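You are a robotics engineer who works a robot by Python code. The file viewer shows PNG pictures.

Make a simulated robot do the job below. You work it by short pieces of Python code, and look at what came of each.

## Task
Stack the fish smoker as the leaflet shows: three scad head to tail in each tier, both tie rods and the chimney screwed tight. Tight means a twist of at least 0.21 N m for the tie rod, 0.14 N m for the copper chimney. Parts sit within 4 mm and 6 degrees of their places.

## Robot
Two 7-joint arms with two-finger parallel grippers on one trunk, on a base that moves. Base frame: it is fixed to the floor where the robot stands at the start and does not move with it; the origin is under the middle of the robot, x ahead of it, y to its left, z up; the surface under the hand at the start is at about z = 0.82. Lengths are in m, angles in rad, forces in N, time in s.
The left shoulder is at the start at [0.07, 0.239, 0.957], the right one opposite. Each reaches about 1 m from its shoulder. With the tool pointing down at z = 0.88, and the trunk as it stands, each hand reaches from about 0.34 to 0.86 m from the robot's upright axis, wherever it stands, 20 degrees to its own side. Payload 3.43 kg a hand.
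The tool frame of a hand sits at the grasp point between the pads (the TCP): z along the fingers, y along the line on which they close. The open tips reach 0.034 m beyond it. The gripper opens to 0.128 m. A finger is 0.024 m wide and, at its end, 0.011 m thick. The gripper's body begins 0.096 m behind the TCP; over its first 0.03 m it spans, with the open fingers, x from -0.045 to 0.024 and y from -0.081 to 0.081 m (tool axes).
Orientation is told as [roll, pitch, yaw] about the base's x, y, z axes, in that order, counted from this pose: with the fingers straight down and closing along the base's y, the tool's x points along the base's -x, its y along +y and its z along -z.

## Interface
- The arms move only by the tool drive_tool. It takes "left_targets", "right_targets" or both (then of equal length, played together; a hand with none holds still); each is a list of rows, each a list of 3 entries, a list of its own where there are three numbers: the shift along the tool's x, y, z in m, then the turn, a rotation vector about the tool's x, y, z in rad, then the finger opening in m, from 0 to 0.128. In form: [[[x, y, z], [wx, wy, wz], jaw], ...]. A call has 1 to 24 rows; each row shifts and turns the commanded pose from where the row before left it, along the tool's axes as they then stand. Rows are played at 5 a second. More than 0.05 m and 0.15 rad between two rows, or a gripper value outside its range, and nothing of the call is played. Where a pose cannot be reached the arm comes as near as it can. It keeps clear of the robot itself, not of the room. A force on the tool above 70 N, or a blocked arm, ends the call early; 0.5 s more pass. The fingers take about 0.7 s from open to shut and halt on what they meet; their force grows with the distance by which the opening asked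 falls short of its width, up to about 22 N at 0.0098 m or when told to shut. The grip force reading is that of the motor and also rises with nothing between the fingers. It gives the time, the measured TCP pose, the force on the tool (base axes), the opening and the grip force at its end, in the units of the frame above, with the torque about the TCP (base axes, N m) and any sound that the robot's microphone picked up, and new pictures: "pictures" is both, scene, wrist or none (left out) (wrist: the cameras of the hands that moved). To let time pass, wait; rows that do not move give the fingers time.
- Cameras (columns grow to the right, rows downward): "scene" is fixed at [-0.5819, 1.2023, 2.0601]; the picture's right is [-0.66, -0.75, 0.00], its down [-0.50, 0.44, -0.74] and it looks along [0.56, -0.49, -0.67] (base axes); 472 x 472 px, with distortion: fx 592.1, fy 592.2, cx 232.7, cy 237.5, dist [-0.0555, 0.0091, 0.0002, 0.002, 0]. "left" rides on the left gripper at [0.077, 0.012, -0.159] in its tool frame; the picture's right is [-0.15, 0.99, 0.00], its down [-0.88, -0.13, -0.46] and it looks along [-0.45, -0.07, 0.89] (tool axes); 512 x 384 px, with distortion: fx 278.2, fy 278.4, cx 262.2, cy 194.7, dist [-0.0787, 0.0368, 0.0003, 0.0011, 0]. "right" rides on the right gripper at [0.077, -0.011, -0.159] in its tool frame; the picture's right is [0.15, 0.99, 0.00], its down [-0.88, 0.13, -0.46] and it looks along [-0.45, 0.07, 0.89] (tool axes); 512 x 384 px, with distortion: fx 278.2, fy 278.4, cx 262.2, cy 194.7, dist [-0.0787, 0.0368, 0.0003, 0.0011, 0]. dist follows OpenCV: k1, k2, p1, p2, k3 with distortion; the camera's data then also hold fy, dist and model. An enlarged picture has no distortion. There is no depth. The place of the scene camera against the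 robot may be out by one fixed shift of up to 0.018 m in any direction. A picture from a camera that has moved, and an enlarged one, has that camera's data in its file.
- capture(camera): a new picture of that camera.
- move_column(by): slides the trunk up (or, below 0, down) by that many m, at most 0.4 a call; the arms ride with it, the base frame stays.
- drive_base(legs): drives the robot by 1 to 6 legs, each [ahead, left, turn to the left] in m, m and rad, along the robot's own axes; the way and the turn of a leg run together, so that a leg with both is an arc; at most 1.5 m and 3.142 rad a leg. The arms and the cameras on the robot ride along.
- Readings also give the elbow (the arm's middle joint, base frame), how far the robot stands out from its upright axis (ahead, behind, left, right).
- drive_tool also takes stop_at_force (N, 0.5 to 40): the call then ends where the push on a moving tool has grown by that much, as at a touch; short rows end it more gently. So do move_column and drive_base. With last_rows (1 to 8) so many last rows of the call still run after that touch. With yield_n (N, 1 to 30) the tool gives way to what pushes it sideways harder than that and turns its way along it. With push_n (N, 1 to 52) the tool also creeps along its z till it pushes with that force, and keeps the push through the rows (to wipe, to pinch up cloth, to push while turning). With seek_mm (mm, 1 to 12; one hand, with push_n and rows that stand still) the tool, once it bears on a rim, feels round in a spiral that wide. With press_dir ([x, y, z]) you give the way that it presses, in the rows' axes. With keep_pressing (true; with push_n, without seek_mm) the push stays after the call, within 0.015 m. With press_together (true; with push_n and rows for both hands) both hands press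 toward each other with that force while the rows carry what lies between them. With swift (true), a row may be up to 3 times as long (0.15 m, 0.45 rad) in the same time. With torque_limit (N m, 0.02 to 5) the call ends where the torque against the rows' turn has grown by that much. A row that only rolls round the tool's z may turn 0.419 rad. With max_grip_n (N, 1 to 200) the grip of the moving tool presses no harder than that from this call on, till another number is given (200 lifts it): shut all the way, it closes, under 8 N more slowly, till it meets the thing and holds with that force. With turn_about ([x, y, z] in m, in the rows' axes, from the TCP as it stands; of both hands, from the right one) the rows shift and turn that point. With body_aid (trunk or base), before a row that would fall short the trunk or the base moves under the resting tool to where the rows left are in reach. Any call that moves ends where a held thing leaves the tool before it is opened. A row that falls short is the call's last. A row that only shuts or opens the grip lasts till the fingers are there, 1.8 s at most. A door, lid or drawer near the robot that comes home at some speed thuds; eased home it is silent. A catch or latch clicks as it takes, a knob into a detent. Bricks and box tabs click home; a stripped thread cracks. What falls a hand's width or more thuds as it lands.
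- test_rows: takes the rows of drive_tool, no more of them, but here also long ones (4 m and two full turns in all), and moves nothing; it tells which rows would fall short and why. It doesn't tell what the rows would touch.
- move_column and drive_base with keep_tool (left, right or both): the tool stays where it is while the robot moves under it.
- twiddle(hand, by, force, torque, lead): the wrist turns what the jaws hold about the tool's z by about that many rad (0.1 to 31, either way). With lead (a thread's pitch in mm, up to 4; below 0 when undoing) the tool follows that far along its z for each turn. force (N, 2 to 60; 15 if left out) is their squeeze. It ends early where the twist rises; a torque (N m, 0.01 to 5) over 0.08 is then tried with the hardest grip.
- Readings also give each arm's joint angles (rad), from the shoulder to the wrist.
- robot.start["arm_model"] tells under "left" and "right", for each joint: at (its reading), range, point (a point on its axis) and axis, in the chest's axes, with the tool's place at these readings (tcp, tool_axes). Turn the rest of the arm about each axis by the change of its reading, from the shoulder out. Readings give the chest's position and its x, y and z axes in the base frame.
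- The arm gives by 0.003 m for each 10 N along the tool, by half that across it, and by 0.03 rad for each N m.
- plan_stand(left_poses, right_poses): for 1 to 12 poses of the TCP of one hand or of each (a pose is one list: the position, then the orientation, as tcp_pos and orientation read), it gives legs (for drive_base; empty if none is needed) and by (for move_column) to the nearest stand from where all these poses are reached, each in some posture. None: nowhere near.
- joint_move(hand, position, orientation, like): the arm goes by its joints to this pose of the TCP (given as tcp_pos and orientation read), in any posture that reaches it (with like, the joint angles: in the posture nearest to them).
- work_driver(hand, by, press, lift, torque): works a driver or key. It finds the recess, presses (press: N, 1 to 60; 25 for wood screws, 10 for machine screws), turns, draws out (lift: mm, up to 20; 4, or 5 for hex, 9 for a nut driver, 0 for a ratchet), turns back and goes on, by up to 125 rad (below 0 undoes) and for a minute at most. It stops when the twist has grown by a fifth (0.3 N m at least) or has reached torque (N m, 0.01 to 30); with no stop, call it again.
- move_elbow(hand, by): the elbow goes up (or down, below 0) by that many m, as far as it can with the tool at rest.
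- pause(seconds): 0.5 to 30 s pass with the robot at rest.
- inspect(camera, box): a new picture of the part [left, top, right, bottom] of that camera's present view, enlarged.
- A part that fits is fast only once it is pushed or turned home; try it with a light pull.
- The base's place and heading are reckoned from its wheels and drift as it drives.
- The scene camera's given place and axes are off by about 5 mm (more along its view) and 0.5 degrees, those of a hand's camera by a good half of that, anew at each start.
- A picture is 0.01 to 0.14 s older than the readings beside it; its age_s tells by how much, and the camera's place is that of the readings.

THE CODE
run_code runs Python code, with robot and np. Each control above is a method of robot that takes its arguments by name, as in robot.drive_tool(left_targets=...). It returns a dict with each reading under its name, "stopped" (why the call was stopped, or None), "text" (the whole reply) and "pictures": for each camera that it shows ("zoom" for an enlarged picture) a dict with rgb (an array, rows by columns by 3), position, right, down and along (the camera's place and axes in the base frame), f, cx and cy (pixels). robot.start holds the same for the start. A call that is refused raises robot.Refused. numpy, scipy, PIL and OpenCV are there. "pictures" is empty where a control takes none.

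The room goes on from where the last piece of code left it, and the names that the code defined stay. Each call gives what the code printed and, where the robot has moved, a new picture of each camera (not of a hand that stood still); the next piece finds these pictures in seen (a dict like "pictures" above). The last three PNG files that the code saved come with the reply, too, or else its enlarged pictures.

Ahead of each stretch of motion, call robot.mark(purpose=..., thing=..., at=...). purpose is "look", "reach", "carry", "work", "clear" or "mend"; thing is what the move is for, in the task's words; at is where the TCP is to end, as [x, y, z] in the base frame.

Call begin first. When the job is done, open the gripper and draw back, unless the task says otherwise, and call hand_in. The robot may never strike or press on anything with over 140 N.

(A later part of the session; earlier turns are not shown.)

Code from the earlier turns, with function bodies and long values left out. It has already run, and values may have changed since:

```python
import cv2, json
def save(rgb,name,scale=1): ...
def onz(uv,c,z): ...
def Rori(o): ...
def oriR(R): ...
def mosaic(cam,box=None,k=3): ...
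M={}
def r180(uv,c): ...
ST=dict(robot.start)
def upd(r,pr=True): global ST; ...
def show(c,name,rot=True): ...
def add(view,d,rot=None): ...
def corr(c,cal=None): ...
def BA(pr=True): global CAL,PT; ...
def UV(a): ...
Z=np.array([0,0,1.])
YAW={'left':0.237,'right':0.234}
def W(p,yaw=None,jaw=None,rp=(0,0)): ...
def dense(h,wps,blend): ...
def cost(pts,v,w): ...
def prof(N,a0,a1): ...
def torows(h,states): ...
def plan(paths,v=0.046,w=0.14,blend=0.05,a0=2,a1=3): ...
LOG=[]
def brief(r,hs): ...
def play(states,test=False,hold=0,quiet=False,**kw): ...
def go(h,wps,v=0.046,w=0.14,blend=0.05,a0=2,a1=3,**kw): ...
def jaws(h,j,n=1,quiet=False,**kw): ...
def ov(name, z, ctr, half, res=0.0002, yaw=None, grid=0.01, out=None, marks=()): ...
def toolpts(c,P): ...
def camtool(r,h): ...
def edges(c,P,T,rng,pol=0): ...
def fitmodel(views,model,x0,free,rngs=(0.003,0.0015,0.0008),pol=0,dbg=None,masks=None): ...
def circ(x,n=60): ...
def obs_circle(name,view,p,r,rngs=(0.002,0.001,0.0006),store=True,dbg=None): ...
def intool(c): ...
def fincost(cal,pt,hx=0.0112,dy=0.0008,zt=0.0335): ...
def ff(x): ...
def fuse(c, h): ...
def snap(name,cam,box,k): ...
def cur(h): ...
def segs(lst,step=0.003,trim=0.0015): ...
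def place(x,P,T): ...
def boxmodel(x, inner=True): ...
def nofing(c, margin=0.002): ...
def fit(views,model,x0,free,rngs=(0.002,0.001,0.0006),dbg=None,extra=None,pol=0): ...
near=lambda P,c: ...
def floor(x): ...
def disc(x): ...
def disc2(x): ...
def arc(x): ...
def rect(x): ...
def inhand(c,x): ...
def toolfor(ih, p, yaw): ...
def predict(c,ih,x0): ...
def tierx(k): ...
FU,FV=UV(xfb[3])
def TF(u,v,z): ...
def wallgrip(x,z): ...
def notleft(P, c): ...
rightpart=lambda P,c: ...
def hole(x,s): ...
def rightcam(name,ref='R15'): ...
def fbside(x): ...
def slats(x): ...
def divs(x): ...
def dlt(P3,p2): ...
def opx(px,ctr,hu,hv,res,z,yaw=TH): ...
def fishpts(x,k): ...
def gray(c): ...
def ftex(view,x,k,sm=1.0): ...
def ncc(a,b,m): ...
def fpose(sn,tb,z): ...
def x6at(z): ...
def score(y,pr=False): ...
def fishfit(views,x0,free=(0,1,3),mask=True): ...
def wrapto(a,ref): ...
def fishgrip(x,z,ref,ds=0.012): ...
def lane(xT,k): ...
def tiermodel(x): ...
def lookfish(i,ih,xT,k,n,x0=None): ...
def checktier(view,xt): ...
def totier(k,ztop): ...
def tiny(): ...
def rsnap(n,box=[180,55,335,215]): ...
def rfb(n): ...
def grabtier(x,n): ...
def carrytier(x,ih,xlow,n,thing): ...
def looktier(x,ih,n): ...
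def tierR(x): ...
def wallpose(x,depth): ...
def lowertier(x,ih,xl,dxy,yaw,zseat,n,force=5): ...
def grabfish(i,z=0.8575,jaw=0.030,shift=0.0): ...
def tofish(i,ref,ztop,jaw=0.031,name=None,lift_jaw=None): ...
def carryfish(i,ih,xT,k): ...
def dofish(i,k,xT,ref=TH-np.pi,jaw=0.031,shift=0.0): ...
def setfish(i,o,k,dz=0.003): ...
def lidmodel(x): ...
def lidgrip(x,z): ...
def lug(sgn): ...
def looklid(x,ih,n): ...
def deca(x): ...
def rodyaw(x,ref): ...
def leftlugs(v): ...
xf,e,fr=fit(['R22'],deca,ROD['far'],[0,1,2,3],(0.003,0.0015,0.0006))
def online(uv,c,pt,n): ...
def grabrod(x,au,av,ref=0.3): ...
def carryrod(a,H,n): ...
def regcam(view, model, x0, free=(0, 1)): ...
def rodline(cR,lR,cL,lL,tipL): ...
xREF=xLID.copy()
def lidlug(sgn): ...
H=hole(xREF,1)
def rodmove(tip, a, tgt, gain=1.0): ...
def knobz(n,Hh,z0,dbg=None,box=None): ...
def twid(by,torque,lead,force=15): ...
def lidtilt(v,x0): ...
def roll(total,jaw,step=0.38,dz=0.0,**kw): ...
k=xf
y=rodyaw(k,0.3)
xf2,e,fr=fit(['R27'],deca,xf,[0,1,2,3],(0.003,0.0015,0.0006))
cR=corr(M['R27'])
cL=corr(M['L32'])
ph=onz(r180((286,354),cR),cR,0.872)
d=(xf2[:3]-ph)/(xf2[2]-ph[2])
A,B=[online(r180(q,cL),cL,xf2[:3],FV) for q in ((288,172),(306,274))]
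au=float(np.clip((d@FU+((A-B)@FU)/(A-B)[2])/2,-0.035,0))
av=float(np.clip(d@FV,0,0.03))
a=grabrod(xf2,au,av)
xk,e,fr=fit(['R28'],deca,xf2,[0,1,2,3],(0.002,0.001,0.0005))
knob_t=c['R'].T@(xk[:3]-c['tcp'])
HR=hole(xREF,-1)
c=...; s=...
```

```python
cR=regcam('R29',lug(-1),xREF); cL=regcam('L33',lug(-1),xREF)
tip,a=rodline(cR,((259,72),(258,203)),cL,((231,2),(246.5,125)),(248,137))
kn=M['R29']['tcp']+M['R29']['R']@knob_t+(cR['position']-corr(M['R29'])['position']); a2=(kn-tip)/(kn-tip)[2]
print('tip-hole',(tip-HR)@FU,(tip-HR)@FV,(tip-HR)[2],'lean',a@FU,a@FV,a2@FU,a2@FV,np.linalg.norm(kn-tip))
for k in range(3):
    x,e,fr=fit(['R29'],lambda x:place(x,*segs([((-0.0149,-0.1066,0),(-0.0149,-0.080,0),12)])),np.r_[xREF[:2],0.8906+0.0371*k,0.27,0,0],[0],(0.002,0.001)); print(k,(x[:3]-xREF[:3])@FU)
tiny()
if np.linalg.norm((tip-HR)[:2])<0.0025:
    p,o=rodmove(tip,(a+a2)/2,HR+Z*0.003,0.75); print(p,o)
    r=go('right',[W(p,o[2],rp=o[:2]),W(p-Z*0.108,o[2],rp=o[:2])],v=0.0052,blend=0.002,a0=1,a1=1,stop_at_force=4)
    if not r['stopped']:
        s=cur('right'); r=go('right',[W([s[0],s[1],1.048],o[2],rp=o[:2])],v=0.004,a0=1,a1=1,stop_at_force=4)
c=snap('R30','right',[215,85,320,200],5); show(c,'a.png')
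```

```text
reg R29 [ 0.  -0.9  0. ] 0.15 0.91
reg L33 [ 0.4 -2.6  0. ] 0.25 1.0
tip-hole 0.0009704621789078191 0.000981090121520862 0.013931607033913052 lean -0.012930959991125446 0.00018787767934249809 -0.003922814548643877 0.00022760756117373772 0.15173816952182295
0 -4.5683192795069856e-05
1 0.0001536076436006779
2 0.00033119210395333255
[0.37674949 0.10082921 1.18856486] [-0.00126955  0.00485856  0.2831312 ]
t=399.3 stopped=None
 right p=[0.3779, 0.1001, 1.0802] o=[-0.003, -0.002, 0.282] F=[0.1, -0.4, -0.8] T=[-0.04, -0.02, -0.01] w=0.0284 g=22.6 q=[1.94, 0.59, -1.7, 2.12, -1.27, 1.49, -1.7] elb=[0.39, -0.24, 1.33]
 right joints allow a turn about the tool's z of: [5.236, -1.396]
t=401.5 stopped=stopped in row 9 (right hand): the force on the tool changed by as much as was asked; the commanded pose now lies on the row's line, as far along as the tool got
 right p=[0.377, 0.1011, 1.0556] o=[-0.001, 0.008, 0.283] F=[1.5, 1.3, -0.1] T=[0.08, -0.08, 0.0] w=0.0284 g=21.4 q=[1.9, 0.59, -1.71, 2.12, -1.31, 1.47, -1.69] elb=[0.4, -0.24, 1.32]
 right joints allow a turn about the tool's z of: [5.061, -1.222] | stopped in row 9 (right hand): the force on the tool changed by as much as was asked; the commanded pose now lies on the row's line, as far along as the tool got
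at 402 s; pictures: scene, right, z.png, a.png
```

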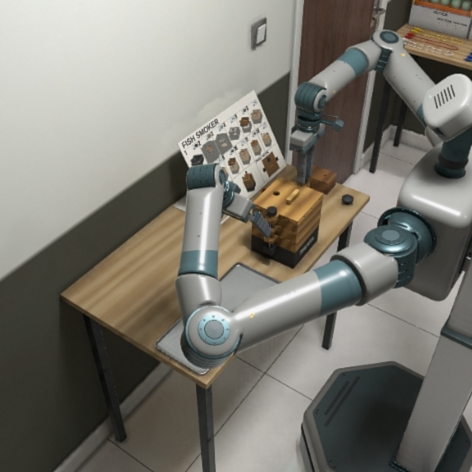

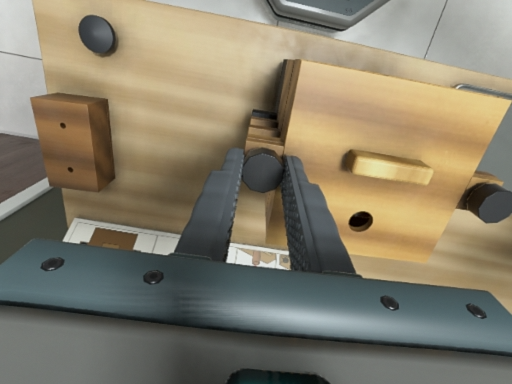

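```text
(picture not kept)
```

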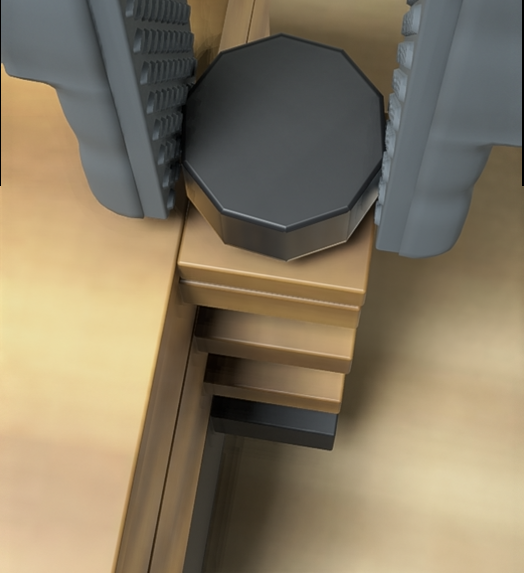

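```python
robot.mark(purpose='work',thing='tie rod',at=[HR[0],HR[1],1.051])
s=cur('right'); R=Rori(s[3:6]); kc=s[:3]+R@np.array([0,0,0.029]); p=kc+Z*0.029
rows=torows('right',[np.r_[p,0,0,s[5],0.0]])+[[[0,0,0],[0,0,0],0.0]]+[[[0,0,0],[0,0,w],0.0] for w in [0.15,0.3]+[0.38]*7+[0.3,0.2,0.1]]
r=robot.drive_tool(right_targets=rows,push_n=4,torque_limit=0.22); upd(r,False); LOG.append({k:v for k,v in r.items() if k!='pictures'}); brief(r,['right'])
YAW['right']=wrapto(r['right_orientation'][2],0.28-(r['right_joint angles'][6]+1.55)); print('turned',s[5]-YAW['right'])
r=twid(19.0,0.28,1.0)
c=snap('L34','left',[220,130,345,245],5); x=lidtilt('L34',xREF); show(c,'a.png')
```

```text
t=405.3 stopped=None
 right p=[0.3765, 0.1017, 1.0547] o=[0.001, 0.001, 2.859] F=[3.7, 2.1, 4.2] T=[-0.07, -0.1, -0.01] w=0.0284 g=22.1 q=[2.09, 0.55, -1.96, 2.13, -1.24, 1.26, 1.96] elb=[0.38, -0.23, 1.38]
 right joints allow a turn about the tool's z of: [1.396, -5.061]
turned 3.706770149754671
t=469.2 stopped=None
 right p=[0.3772, 0.1021, 1.0486] o=[0.01, 0.005, 1.538] F=[-0.4, -0.8, 0.2] T=[-0.01, 0.0, -0.01] w=0.0448 g=0.0 q=[2.44, 0.3, -2.45, 2.12, -0.93, 0.82, 3.01] elb=[0.31, -0.15, 1.5]
 fingers rolled: 12.881 | strokes: 8
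yaw -4.745185307179586
L34 [ 0.3519  0.1898  1.0102  0.27   -0.0063 -0.0012] 0.01 1.0
at 469 s; pictures: scene, right, a.png
```

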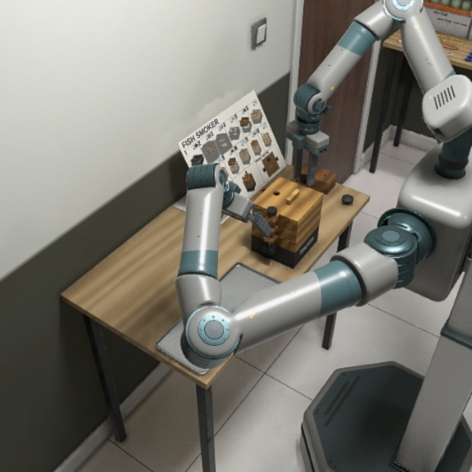

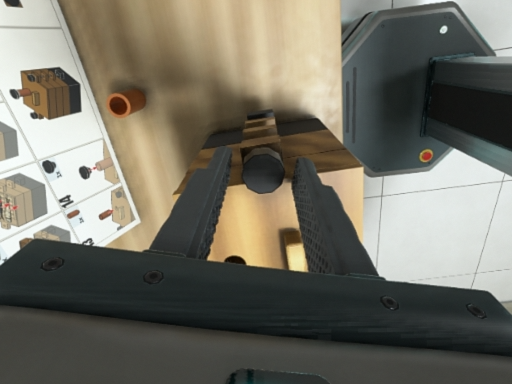

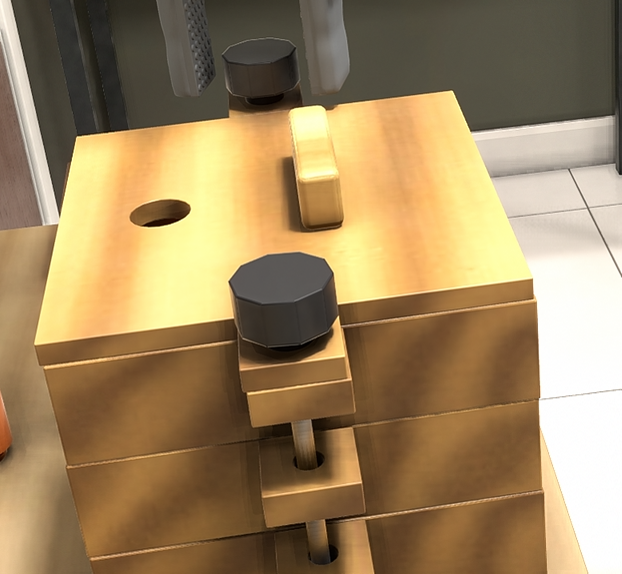

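```python
def knobpose(n,Hh,z=1.030):
    c=snap(n,'right',[215,110,320,215],5); best=None; y=cur('right')[5]
    for da in (-0.21,0,0.21):
        x,e,fr=fit([n],deca,np.r_[Hh[0],Hh[1],z,y+np.pi/2+da,0,0,0.0142],[0,1,2,3],(0.002,0.001,0.0005))
        if best is None or e/fr**2<best[1]/best[2]**2: best=(x,e,fr)
    x=best[0]; print('knob',x[:4].round(4),round(best[1],2),round(best[2],2),'in tool',(c['R'].T@(x[:3]-c['tcp'])).round(4)); return x
xk=knobpose('R31',HR); 
cL=corr(M['L34'])
print('knob tops from the left camera',online(r180((283,274),cL),cL,H,FV)[2],online(r180((261,53),cL),cL,HR,FV)[2])
tiny()
```

```text
knob [ 0.3771  0.0997  1.032  -3.2285] 0.24 0.98 in tool [ 0.002  -0.      0.0165]
knob tops from the left camera 1.030926432859524 1.0305412532237928
at 469 s; pictures: z.png
```

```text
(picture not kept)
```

```python
s=cur('right'); y=rodyaw(xk,s[5]+3.9); print(s[5],y)
p=np.array([xk[0],xk[1]+0.0005,1.0525])
r=roll(-(y-s[5]-0.28),0.042)
r=go('right',[W(p,y,0.04)],a0=1,a1=1)
r=twid(12.0,0.28,1.0)
c=snap('L35','left',[220,130,345,245],5); x=lidtilt('L35',xREF); show(c,'a.png')
```

```text
-4.744826729127984 -1.0293465640858432
t=472.0 stopped=None
 right p=[0.3766, 0.1017, 1.0483] o=[-0.011, -0.004, -1.307] F=[0.1, -0.3, 0.1] T=[-0.03, -0.01, -0.02] w=0.0421 g=0.1 q=[2.01, 0.56, -1.88, 2.13, -1.27, 1.33, -0.13] elb=[0.39, -0.23, 1.36]
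 right joints allow a turn about the tool's z of: [3.491, -2.967]
t=473.1 stopped=None
 right p=[0.3756, 0.1009, 1.0533] o=[0.002, 0.003, -1.034] F=[0.3, 0.3, -0.3] T=[0.01, 0.0, -0.02] w=0.0402 g=0.1 q=[2.01, 0.58, -1.86, 2.13, -1.28, 1.34, -0.4] elb=[0.38, -0.23, 1.36]
 right joints allow a turn about the tool's z of: [3.84, -2.618]
t=511.1 stopped=it turns too hard, or the strokes slip, at about 0.21 N m
 right p=[0.3775, 0.1007, 1.0506] o=[0.009, 0.007, 2.103] F=[-1.1, -0.4, -0.5] T=[0.01, 0.0, 0.05] w=0.0445 g=0.1 q=[1.72, 0.59, -1.5, 2.12, -1.38, 1.65, 2.82] elb=[0.41, -0.23, 1.26]
 fingers rolled: 8.727 | strokes: 5 | stopped: it turns too hard, or the strokes slip, at about 0.21 N m
yaw -4.1801853071795865
L35 [ 0.3521  0.1896  1.01    0.2694 -0.0044 -0.0012] 0.02 0.99
at 511 s; pictures: scene, right, a.png
```

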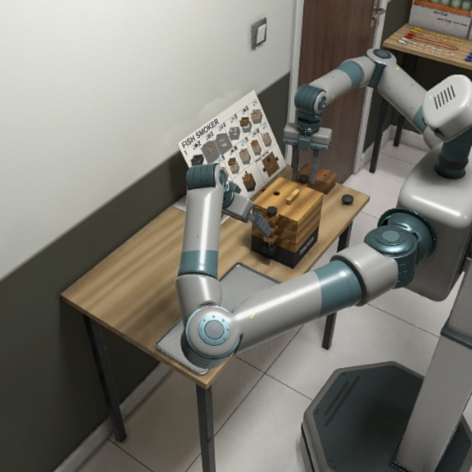

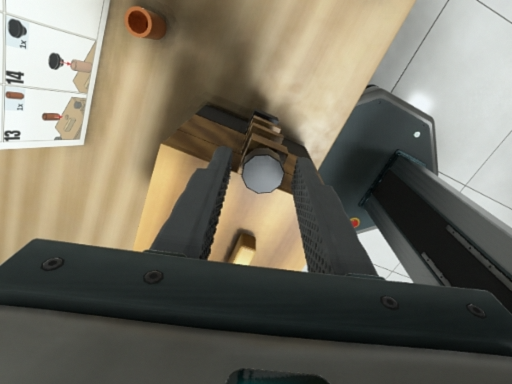

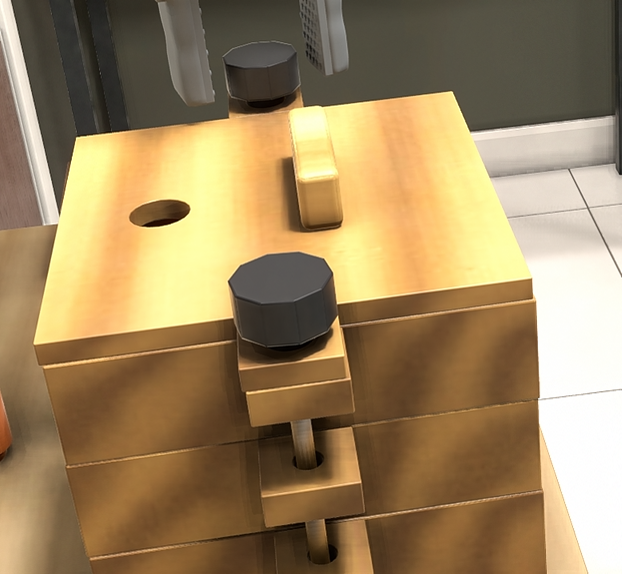

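```python
xk=knobpose('R32',HR,1.030)
s=cur('right'); y=rodyaw(xk,s[5]+2.6); p=np.array([xk[0],xk[1]+0.0003,1.0505])
r=roll(-(y-s[5]-0.13),0.042)
r=go('right',[W(p,y,0.038)],a0=1,a1=1,quiet=True)
r=jaws('right',0.0,n=2,max_grip_n=200)
def creep(total,step,lim):
    n=int(round(total/step)); y0=ST['right_orientation'][2]
    r=robot.drive_tool(right_targets=[[[0,0,0],[0,0,step],0.0]]*n,torque_limit=lim); upd(r,False); LOG.append({k:v for k,v in r.items() if k!='pictures'})
    YAW['right']=wrapto(r['right_orientation'][2],YAW['right']-total/2); print('turned %.3f'%(y0-wrapto(r['right_orientation'][2],y0-total/2)),'T',r['right_torque'],'F',r['right_contact_force'],'w',r['right_width'],r['stopped']); return r
r=creep(0.3,0.05,0.3)
xk2=knobpose('R33',HR,1.030); tiny()
```

```text
knob [ 0.3764  0.102   1.0263 -2.7102] 0.34 0.62 in tool [-0.0016  0.0001  0.024 ]
t=513.3 stopped=None
 right p=[0.3767, 0.1008, 1.0513] o=[-0.003, -0.007, -1.896] F=[0.9, 0.4, -0.1] T=[0.02, -0.04, -0.02] w=0.0418 g=0.1 q=[1.6, 0.58, -1.35, 2.13, -1.42, 1.76, 0.56] elb=[0.42, -0.23, 1.23]
 right joints allow a turn about the tool's z of: [2.443, -3.491]
t=515.2 stopped=None
 right p=[0.3782, 0.1035, 1.0496] o=[0.001, -0.001, -1.766] F=[-1.5, 2.7, -0.4] T=[0.02, 0.0, -0.01] w=0.0284 g=21.9 q=[1.6, 0.58, -1.34, 2.13, -1.43, 1.76, 0.43] elb=[0.42, -0.23, 1.22]
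 right joints allow a turn about the tool's z of: [2.618, -3.316]
turned 0.295 T [0.0, 0.03, 0.24] F [0.8, 1.9, -0.3] w 0.0284 None
knob [ 0.3771  0.1026  1.0308 -0.475 ] 0.13 1.0 in tool [-0.0006 -0.0004  0.0188]
at 518 s; pictures: scene, right, z.png
```

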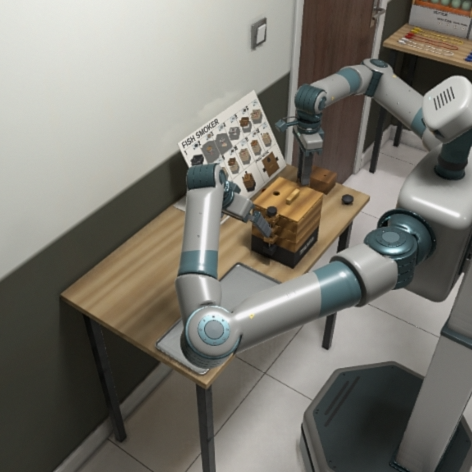

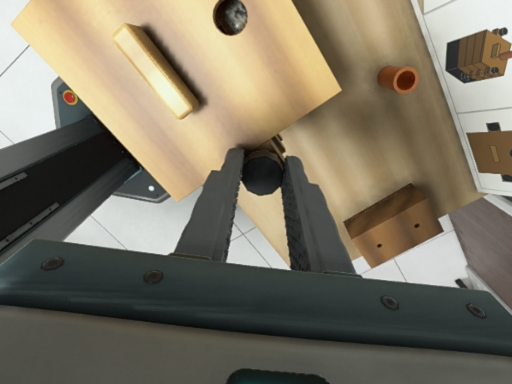

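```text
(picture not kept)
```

```python
c=snap('L36','left',[220,130,345,245],5); x=lidtilt('L36',xREF)
if abs(x[3]-0.270)<0.01:
    for i in range(4):
        r=creep(0.15,0.05,0.3)
        if r['right_torque'][2]>0.29 or r['stopped']: break
c=snap('L37','left',[220,85,345,245],5); x=lidtilt('L37',xREF); show(c,'a.png')
```

```text
L36 [ 0.3521  0.1898  1.01    0.2706 -0.0043 -0.0015] 0.02 1.0
turned 0.148 T [-0.01, -0.04, 0.35] F [1.3, -1.2, 0.1] w 0.0286 None
L37 [ 0.3531  0.1879  1.012   0.2847 -0.0452 -0.01  ] 0.01 0.93
at 519 s; pictures: scene, right, a.png
```

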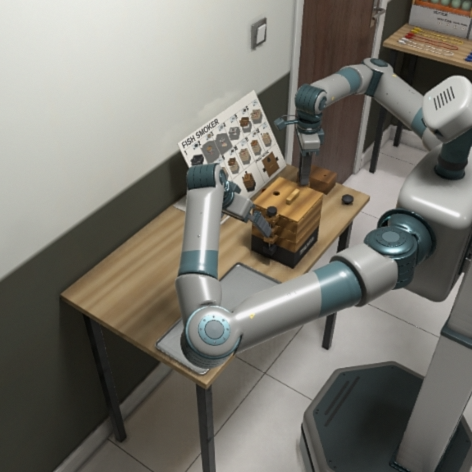

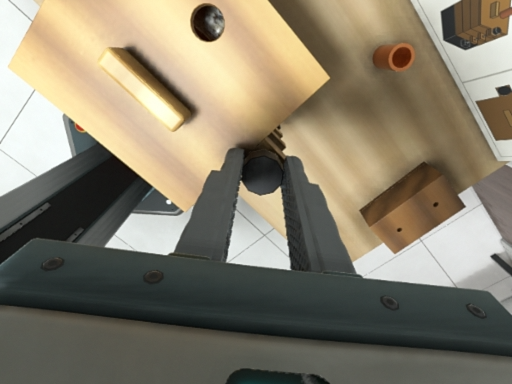

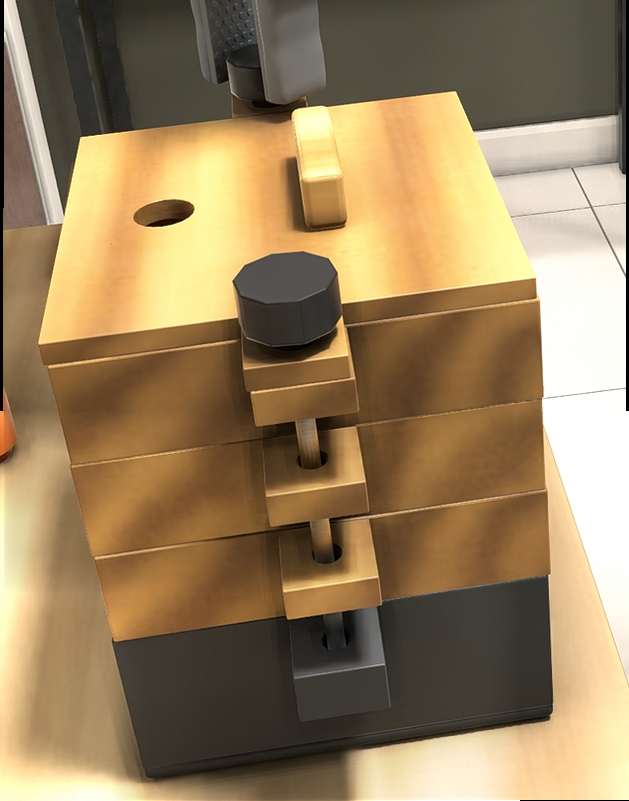

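```python
s=cur('right')
robot.mark(purpose='clear',thing='tie rod',at=[s[0],s[1],1.09])
r=jaws('right',0.042,quiet=True)
H=hole(xREF,1); kL=np.array([0.3281,0.2791]); y=0.847
robot.mark(purpose='reach',thing='tie rod',at=[kL[0],kL[1],1.051])
r=go('right',[W([s[0],s[1],1.095],s[5]+0.2,0.042),W([kL[0],kL[1],1.095],y-0.2),W([kL[0],kL[1],1.066],y)],w=0.148,blend=0.025,a1=3)
xk=knobpose('R34',H,1.0305)
c=snap('L38','left',[220,130,345,245],5); x=lidtilt('L38',xREF); show(c,'a.png')
```

```text
t=524.9 stopped=None
 right p=[0.3294, 0.2805, 1.0652] o=[-0.006, 0.001, 0.849] F=[-0.5, -0.5, -0.7] T=[0.0, 0.01, 0.0] w=0.0423 g=0.1 q=[1.7, 0.14, -1.44, 1.86, -1.41, 1.68, -2.02] elb=[0.43, -0.04, 1.26]
 right joints allow a turn about the tool's z of: [5.76, -0.873]
knob [0.3278 0.2786 1.0275 2.3602] 0.36 0.7 in tool [0.0013 0.0006 0.0373]
L38 [ 0.3522  0.1894  1.0099  0.2709 -0.0035 -0.0027] 0.01 1.0
at 525 s; pictures: scene, right, a.png
```

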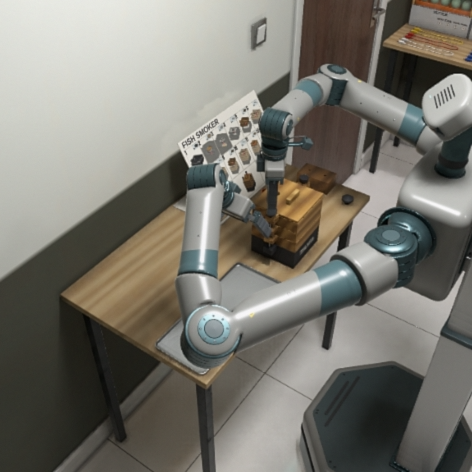

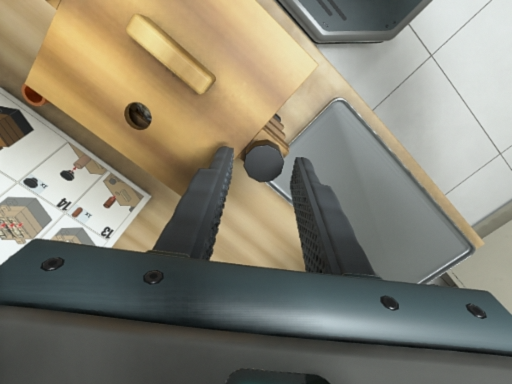

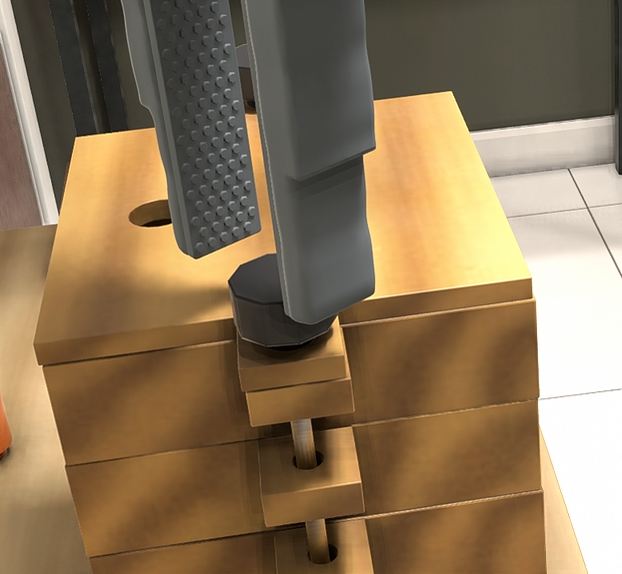

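```python
r=go('right',[W([0.3280,0.2788,1.0508],0.80,0.038)],v=0.008,a0=1,a1=2,quiet=True)
r=jaws('right',0.0,max_grip_n=200)
robot.mark(purpose='work',thing='tie rod',at=[0.328,0.2788,1.0505])
tot=0
y0=ST['right_orientation'][2]; YAW['right']=y0
r=roll(2.4,0.0,step=0.25,torque_limit=0.2); tot=y0-YAW['right']; print('total',tot)
for i in range(12):
    T=r['right_torque'][2]
    if T>0.29 or ST['right_joint angles'][6]>2.9: break
    y1=YAW['right']; r=creep(0.5,0.1,0.2) if T<0.1 else creep(0.15,0.05,0.3); tot+=y1-YAW['right']; print('total',round(tot,2))
c=snap('L39','left',[220,130,345,245],5); x=lidtilt('L39',xREF); show(c,'a.png')
```

```text
t=526.5 stopped=None
 right p=[0.3275, 0.2794, 1.0508] o=[-0.004, -0.005, 0.793] F=[1.4, -3.4, 0.3] T=[-0.04, 0.0, 0.04] w=0.0288 g=22.3 q=[1.68, 0.15, -1.46, 1.88, -1.44, 1.66, -1.96] elb=[0.43, -0.05, 1.26]
 right joints allow a turn about the tool's z of: [5.76, -1.047]
t=532.1 stopped=stopped in row 11 (right hand): the torque grew by the amount asked; the commanded pose is now the measured one
 right p=[0.3272, 0.2798, 1.0505] o=[0.002, 0.001, -1.491] F=[-1.6, -2.5, -0.2] T=[0.01, -0.04, -0.16] w=0.0285 g=21.8 q=[1.77, 0.15, -1.57, 1.88, -1.38, 1.54, 0.3] elb=[0.42, -0.05, 1.29]
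 right joints allow a turn about the tool's z of: [3.491, -3.316] | stopped in row 11 (right hand): the torque grew by the amount asked; the commanded pose is now the measured one
total 2.2840000000000003
turned 0.098 T [-0.02, -0.03, -0.18] F [-1.0, -2.0, 0.1] w 0.0285 stopped in row 3 (right hand): the torque grew by the amount asked; the commanded pose is now the measured one
total 2.38
turned 0.093 T [0.03, 0.0, -0.17] F [0.9, 0.5, -0.3] w 0.0285 stopped in row 3 (right hand): the torque grew by the amount asked; the commanded pose is now the measured one
total 2.48
turned 0.068 T [0.03, -0.02, -0.17] F [1.3, 0.6, 0.0] w 0.0285 stopped in row 3 (right hand): the torque grew by the amount asked; the commanded pose is now the measured one
total 2.54
turned 0.057 T [0.06, 0.01, -0.2] F [1.7, 0.6, -0.2] w 0.0285 stopped in row 3 (right hand): the torque grew by the amount asked; the commanded pose is now the measured one
total 2.6
turned 0.066 T [0.05, -0.02, -0.21] F [1.4, 0.8, 0.0] w 0.0285 stopped in row 3 (right hand): the torque grew by the amount asked; the commanded pose is now the measured one
total 2.67
turned 0.059 T [0.0, -0.02, -0.2] F [0.9, 0.3, -0.4] w 0.0285 stopped in row 3 (right hand): the torque grew by the amount asked; the commanded pose is now the measured one
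total 2.73
turned 0.049 T [-0.01, -0.03, -0.19] F [-1.3, -1.6, 0.1] w 0.0285 stopped in row 3 (right hand): the torque grew by the amount asked; the commanded pose is now the measured one
total 2.77
turned 0.055 T [0.04, -0.05, -0.19] F [1.5, 0.4, 1.2] w 0.0285 stopped in row 3 (right hand): the torque grew by the amount asked; the commanded pose is now the measured one
total 2.83
turned 0.056 T [-0.02, 0.0, -0.2] F [-0.9, -1.7, -0.7] w 0.0285 stopped in row 3 (right hand): the torque grew by the amount asked; the commanded pose is now the measured one
total 2.89
turned 0.041 T [0.06, -0.04, -0.19] F [0.9, 0.3, 0.4] w 0.0285 stopped in row 3 (right hand): the torque grew by the amount asked; the commanded pose is now the measured one
total 2.93
turned 0.050 T [0.04, -0.06, -0.16] F [2.2, -1.1, 1.1] w 0.0285 stopped in row 3 (right hand): the torque grew by the amount asked; the commanded pose is now the measured one
total 2.98
turned 0.038 T [0.07, 0.0, -0.23] F [1.5, -0.1, 0.4] w 0.0285 stopped in row 3 (right hand): the torque grew by the amount asked; the commanded pose is now the measured one
total 3.01
L39 [ 0.3533  0.1885  1.0125  0.286  -0.052  -0.0141] 0.02 0.98
at 543 s; pictures: scene, right, a.png
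```

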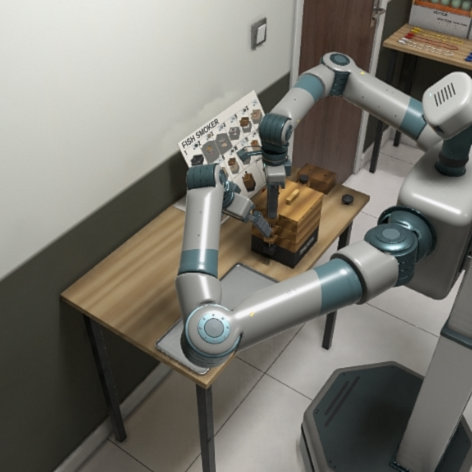

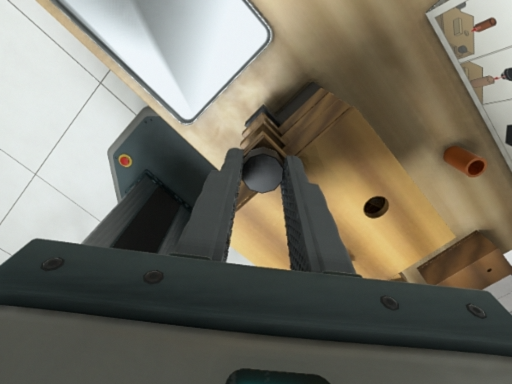

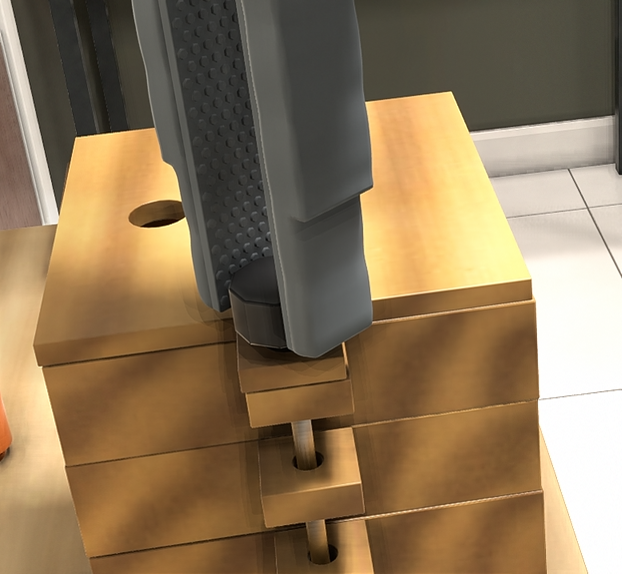

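```python
for i in range(8):
    y1=YAW['right']; r=creep(0.16,0.04,0.7); tot+=y1-YAW['right']; print('total',round(tot,2))
    if r['right_torque'][2]>0.29 or r['stopped']: break
c=snap('L40','left',[220,85,345,245],5); show(c,'a.png')
x,e,fr=fit(['L40'],rect,xREF,[0,1,2,3,4,5],(0.001,0.0006)); print(x[:6].round(4),e,fr)
```

```text
turned 0.144 T [0.02, 0.04, 0.17] F [-0.1, -2.1, 0.1] w 0.0285 None
total 3.16
turned 0.159 T [-0.03, 0.0, 0.21] F [-0.6, -3.1, -0.8] w 0.0285 None
total 3.32
turned 0.153 T [0.0, 0.01, 0.38] F [0.9, 0.8, -0.2] w 0.0285 None
total 3.47
[ 0.3524  0.1897  1.0098  0.27   -0.0054 -0.0038] 0.063531822367043 0.9861111111111112
at 547 s; pictures: scene, right, a.png
```

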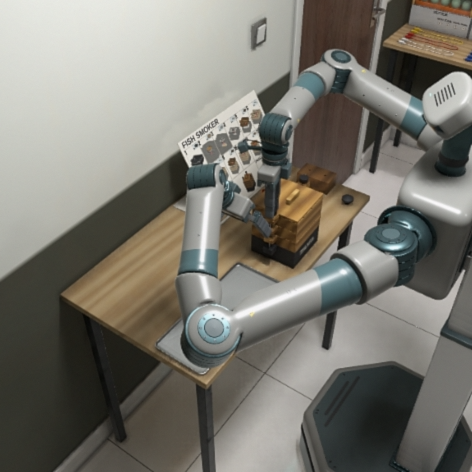

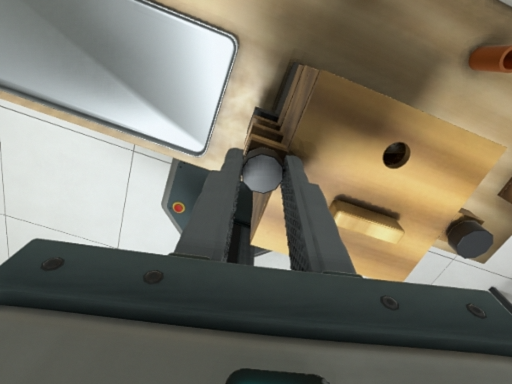

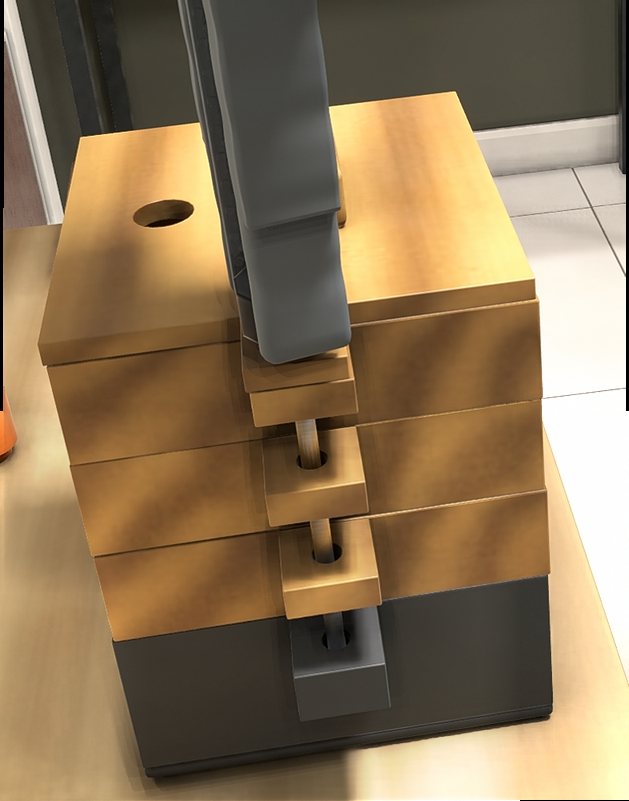

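```python
xk0=knobpose('R35',H,1.030)
for i in range(3):
    y1=YAW['right']; r=creep(0.07,0.035,0.5); tot+=y1-YAW['right']; print('total',round(tot,2),[l for l in r['text'].split('\n') if 'sound' in l or 'heard' in l])
    if r['right_torque'][2]>0.43 or r['stopped'] or r['right_width']>0.0292: break
xk1=knobpose('R36',H,1.030)
c=snap('L41','left',[220,130,345,245],5); x,e,fr=fit(['L41'],rect,xREF,[0,1,2,3,4,5],(0.001,0.0006)); print(x[:6].round(4),e,fr); tiny()
```

```text
knob [ 0.3255  0.2769  1.0219 -0.9158] 0.0 1.0 in tool [-0.0028  0.0001  0.028 ]
turned 0.077 T [0.02, 0.03, 0.29] F [0.6, -1.7, 0.0] w 0.0286 None
total 3.55 []
turned 0.072 T [-0.04, -0.06, 0.16] F [1.0, -1.3, -1.3] w 0.0286 None
total 3.62 []
turned 0.068 T [-0.01, 0.06, 0.16] F [0.7, -1.6, 0.0] w 0.0285 None
total 3.69 []
knob [ 0.3249  0.277   1.0217 -1.5426] 0.06 1.0 in tool [-0.0022  0.0002  0.028 ]
[ 0.352   0.1896  1.0096  0.2689 -0.0045 -0.0031] 0.13741747766209234 0.9733333333333334
at 549 s; pictures: scene, right, z.png
```

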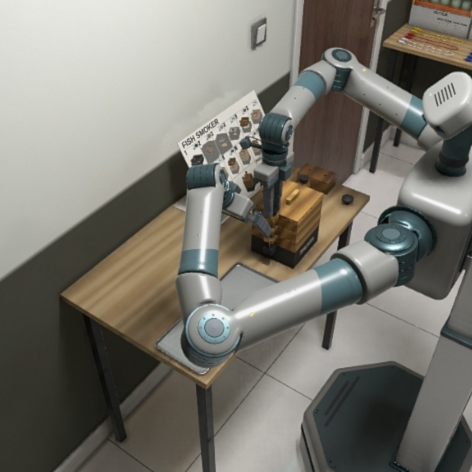

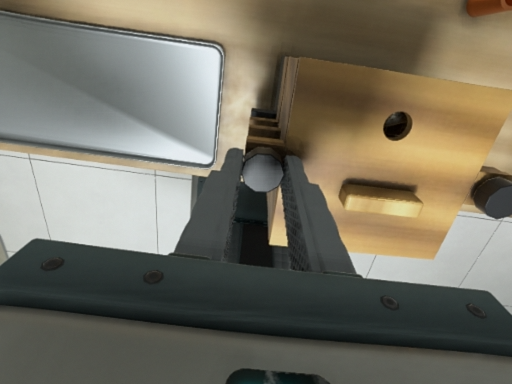

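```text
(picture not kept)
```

```python
print(cur('right')); print(ST.keys() if hasattr(ST,'keys') else ST)
print(ST.get('text'))
```

```text
[ 0.3271116   0.27792765  1.04967727  0.00615375 -0.00536446 -2.89355641
  0.        ]
dict_keys(['stopped', 'text', 'time_s', 'left_tcp_pos', 'left_orientation', 'left_contact_force', 'left_torque', 'left_width', 'left_finger_force', 'left_joint angles', 'left_elbow', 'right_tcp_pos', 'right_orientation', 'right_contact_force', 'right_torque', 'right_width', 'right_finger_force', 'right_joint angles', 'right_elbow', 'trunk travel left (down, up)', 'robot x, y, heading', 'stands out', 'chest position', 'chest axes', 'pictures', 'arm_model', "right joints allow a turn about the tool's z of", 'left_mean force', 'right_mean force', 'stopped in row 7 (right hand)', 'stopped in row 8 (right hand)', 'heard', 'stopped in row 10 (right hand)', "left joints allow a turn about the tool's z of", 'stopped in row 7 (left hand)', 'stopped in row 5 (left hand)', 'stopped in row 9 (left hand)', 'stopped in row 13 (left hand)', 'stopped in row 8 (left hand)', 'stopped in row 9 (right hand)', 'stopped in row 14 (right hand)', 'fingers rolled', 'strokes', 'stopped in row 11 (right hand)', 'stopped in row 3 (right hand)'])
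time_s: 549.1
left_tcp_pos: [0.2592, 0.4532, 1.1322]
left_orientation: [-0.006, -0.597, -1.306]
left_contact_force: [-0.3, -0.3, -1.0]
left_torque: [0.03, 0.0, 0.03]
left_width: 0.1259
left_finger_force: 0.0
left_joint angles: [1.445, 1.208, -1.038, 2.185, 2.079, -1.414, -0.506]
left_elbow: [-0.0222, 0.775, 1.2032]
right_tcp_pos: [0.3272, 0.2776, 1.0498]
right_orientation: [0.005, -0.006, -2.894]
right_contact_force: [0.7, -1.6, 0.0]
right_torque: [-0.01, 0.06, 0.16]
right_width: 0.0285
right_finger_force: 21.8
right_joint angles: [1.819, 0.148, -1.632, 1.869, -1.34, 1.482, 1.689]
right_elbow: [0.4138, -0.0467, 1.3138]
right joints allow a turn about the tool's z of: [2.094, -4.712]
trunk travel left (down, up): [-0.69, 0.25]
robot x, y, heading: [-0.1191, 0.1042, 0.232]
stands out: [0.578, 0.299, 0.713, 0.331]
chest position: [-0.1154, 0.1057, 1.2093]
chest axes: [[0.9726, 0.2324, -0.0037], [-0.2324, 0.9726, -0.0016], [0.0032, 0.0024, 1.0]]
at 549 s; pictures: none, as the robot has not moved
```

```python
print(list(M.keys())[-25:])
c=robot.capture(camera='right')['pictures']['right']
from PIL import Image
Image.fromarray(c['rgb']).resize((1024,768),Image.LANCZOS).save('a.png')
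c=robot.capture(camera='left')['pictures']['left']
Image.fromarray(c['rgb']).resize((1024,768),Image.LANCZOS).save('b.png')
```

```text
['R26', 'L30', 'L31', 'S6', 'R27', 'L32', 'R28', 'R29', 'L33', 'S7', 'R30', 'L34', 'R31', 'L35', 'R32', 'R33', 'L36', 'L37', 'R34', 'L38', 'L39', 'L40', 'R35', 'R36', 'L41']
at 549 s; pictures: a.png, b.png
```

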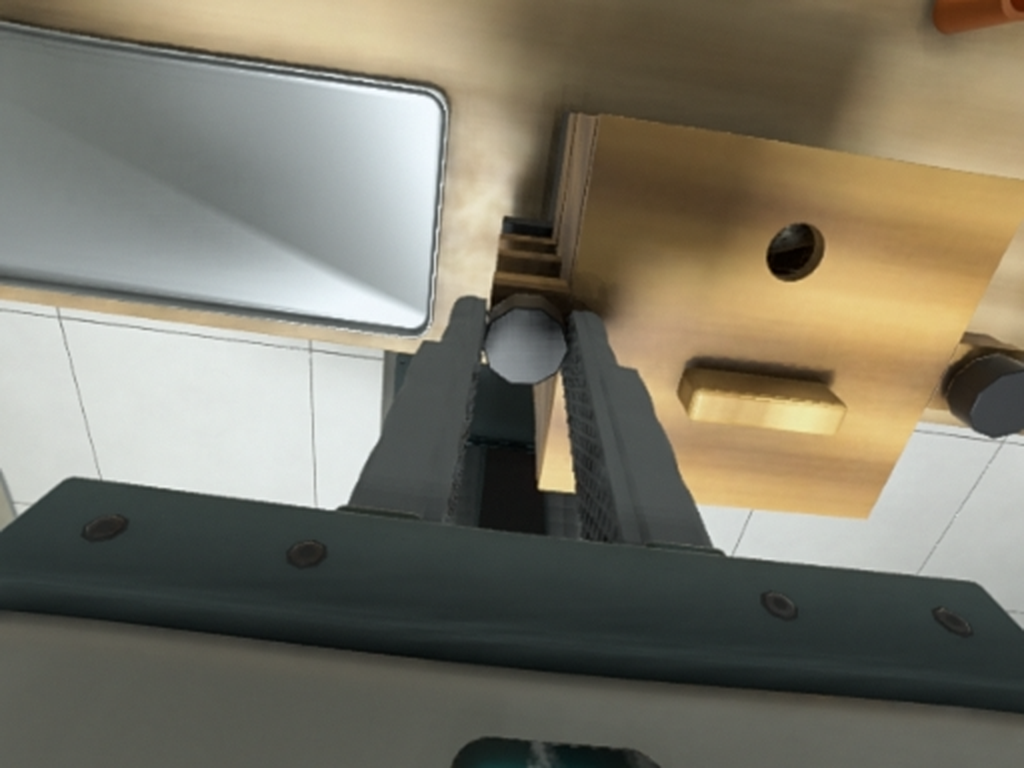

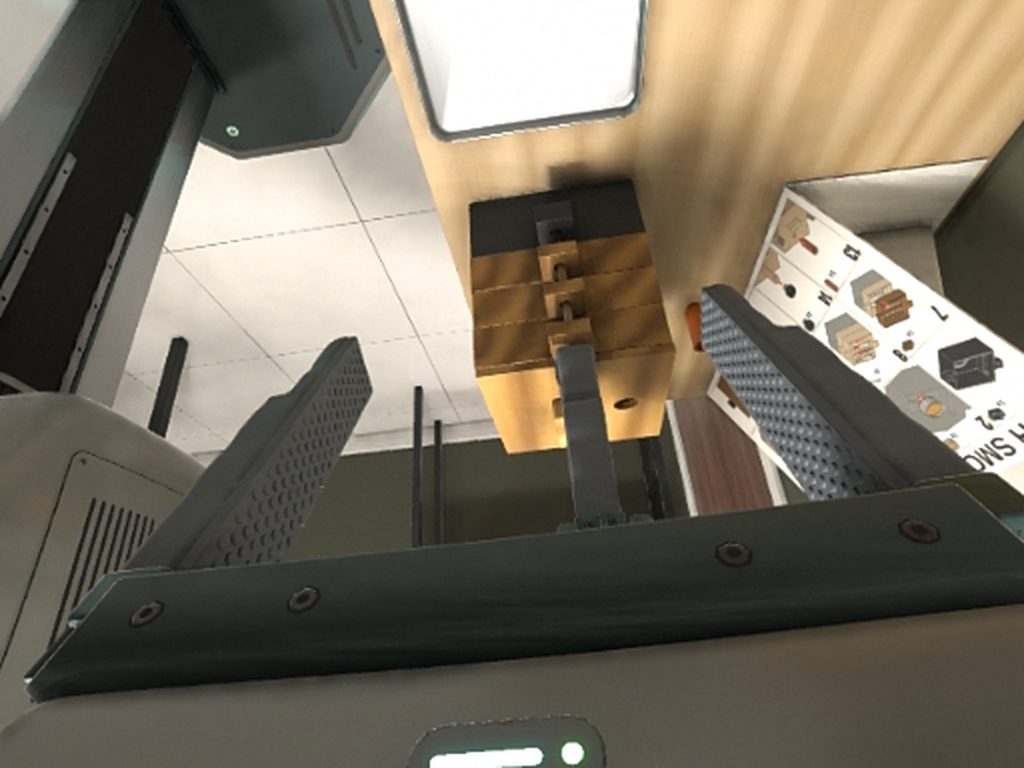

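```python
c=snap('R37','right',[222,130,307,194],6)
for k in ['R33','R34','R35','R36','R37']:
    m=M[k]; print(k,m['rgb'].shape,m['f'],m['read'],m['w'])
def knobtop(name,z=1.030,half=0.022,res=0.0001):
    m=M[name]; t=m['tcp']; R=m['R']
    n=int(2*half/res); a=(np.arange(n)-n/2)*res
    X,Y=np.meshgrid(a,a,indexing='ij')
    P=t+X[...,None]*R[:,0]+Y[...,None]*R[:,1]; P[...,2]=z
    d=P-m['position']; zz=d@m['along']; u=m['cx']+m['f']*(d@m['right'])/zz; v=m['cy']+m['f']*(d@m['down'])/zz
    return cv2.remap(m['rgb'],u.astype(np.float32),v.astype(np.float32),cv2.INTER_CUBIC)
ims=[knobtop(k) for k in ['R35','R36','R37']]
im=np.hstack(ims).astype(np.float32); im=np.clip(255*(im/255)**0.6,0,255).astype(np.uint8)
save(im,'a.png'); tiny()
```

```text
R33 (523, 522, 3) 1376.85 ([0.3789, 0.1031, 1.0495], [-0.002, 0.002, -2.061]) 0.0284
R34 (523, 522, 3) 1376.85 ([0.3294, 0.2805, 1.0652], [-0.006, 0.001, 0.849]) 0.0423
R35 (523, 522, 3) 1376.85 ([0.3285, 0.2789, 1.0499], [0.003, -0.005, -2.677]) 0.0285
R36 (523, 522, 3) 1376.85 ([0.3272, 0.2776, 1.0498], [0.005, -0.006, -2.894]) 0.0285
R37 (384, 512, 3) 1660.0 ([0.3272, 0.2776, 1.0498], [0.005, -0.006, -2.894]) 0.0285
at 549 s; pictures: a.png, z.png
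```

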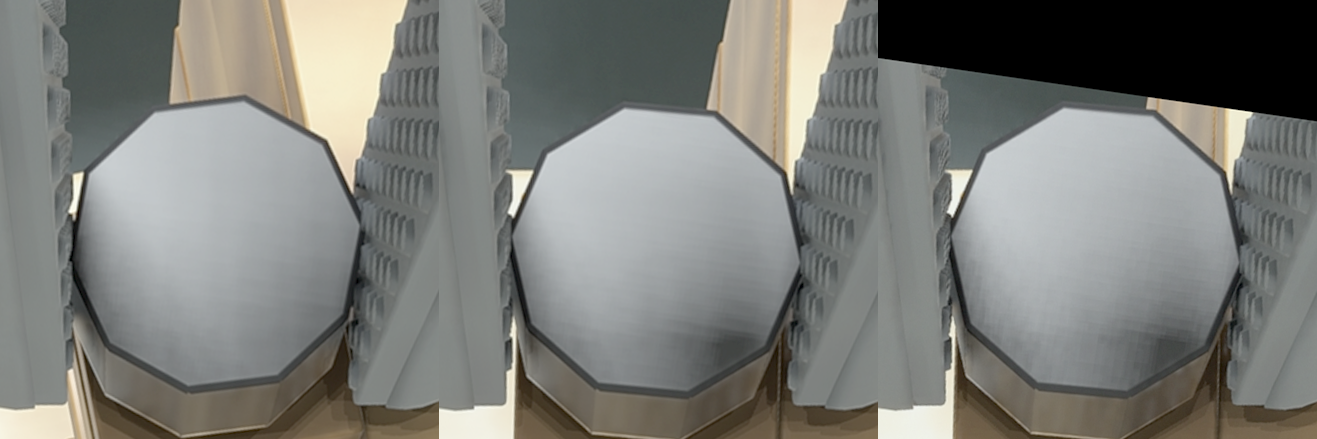

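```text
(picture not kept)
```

```python
def knobw(name,ctr,z=1.030,half=0.02,res=0.0001):
    m=M[name]; n=int(2*half/res); a=(np.arange(n)-n/2)*res
    X,Y=np.meshgrid(-a,-a,indexing='ij')
    P=np.stack([ctr[0]+X,ctr[1]+Y,np.full_like(X,z)],-1)
    d=P-m['position']; zz=d@m['along']; u=m['cx']+m['f']*(d@m['right'])/zz; v=m['cy']+m['f']*(d@m['down'])/zz
    return cv2.remap(m['rgb'],u.astype(np.float32),v.astype(np.float32),cv2.INTER_CUBIC)
def hp(im):
    g=im.astype(np.float32).mean(2); l=cv2.GaussianBlur(g,(0,0),12); h=(cv2.GaussianBlur(g,(0,0),1.2)-l)/(l+5)
    return np.repeat(np.clip(128+h*3000,0,255).astype(np.uint8)[...,None],3,2)
for k in ['R30','R31','R32','R33','R34']: print(k,M[k]['read'],M[k]['w'])
A=[knobw(k,(0.3275,0.2795)) for k in ['R34','R35','R36']]
B=[knobw(k,(0.377,0.1015)) for k in ['R31','R32','R33']]
save(np.vstack([np.hstack(A),np.hstack([hp(a) for a in A])]),'a.png')
save(np.vstack([np.hstack(B),np.hstack([hp(a) for a in B])]),'b.png')
```

```text
R30 ([0.377, 0.1011, 1.0556], [-0.001, 0.008, 0.283]) 0.0284
R31 ([0.3772, 0.1021, 1.0486], [0.01, 0.005, 1.538]) 0.0448
R32 ([0.3775, 0.1007, 1.0506], [0.009, 0.007, 2.103]) 0.0445
R33 ([0.3789, 0.1031, 1.0495], [-0.002, 0.002, -2.061]) 0.0284
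R34 ([0.3294, 0.2805, 1.0652], [-0.006, 0.001, 0.849]) 0.0423
at 549 s; pictures: a.png, b.png
```

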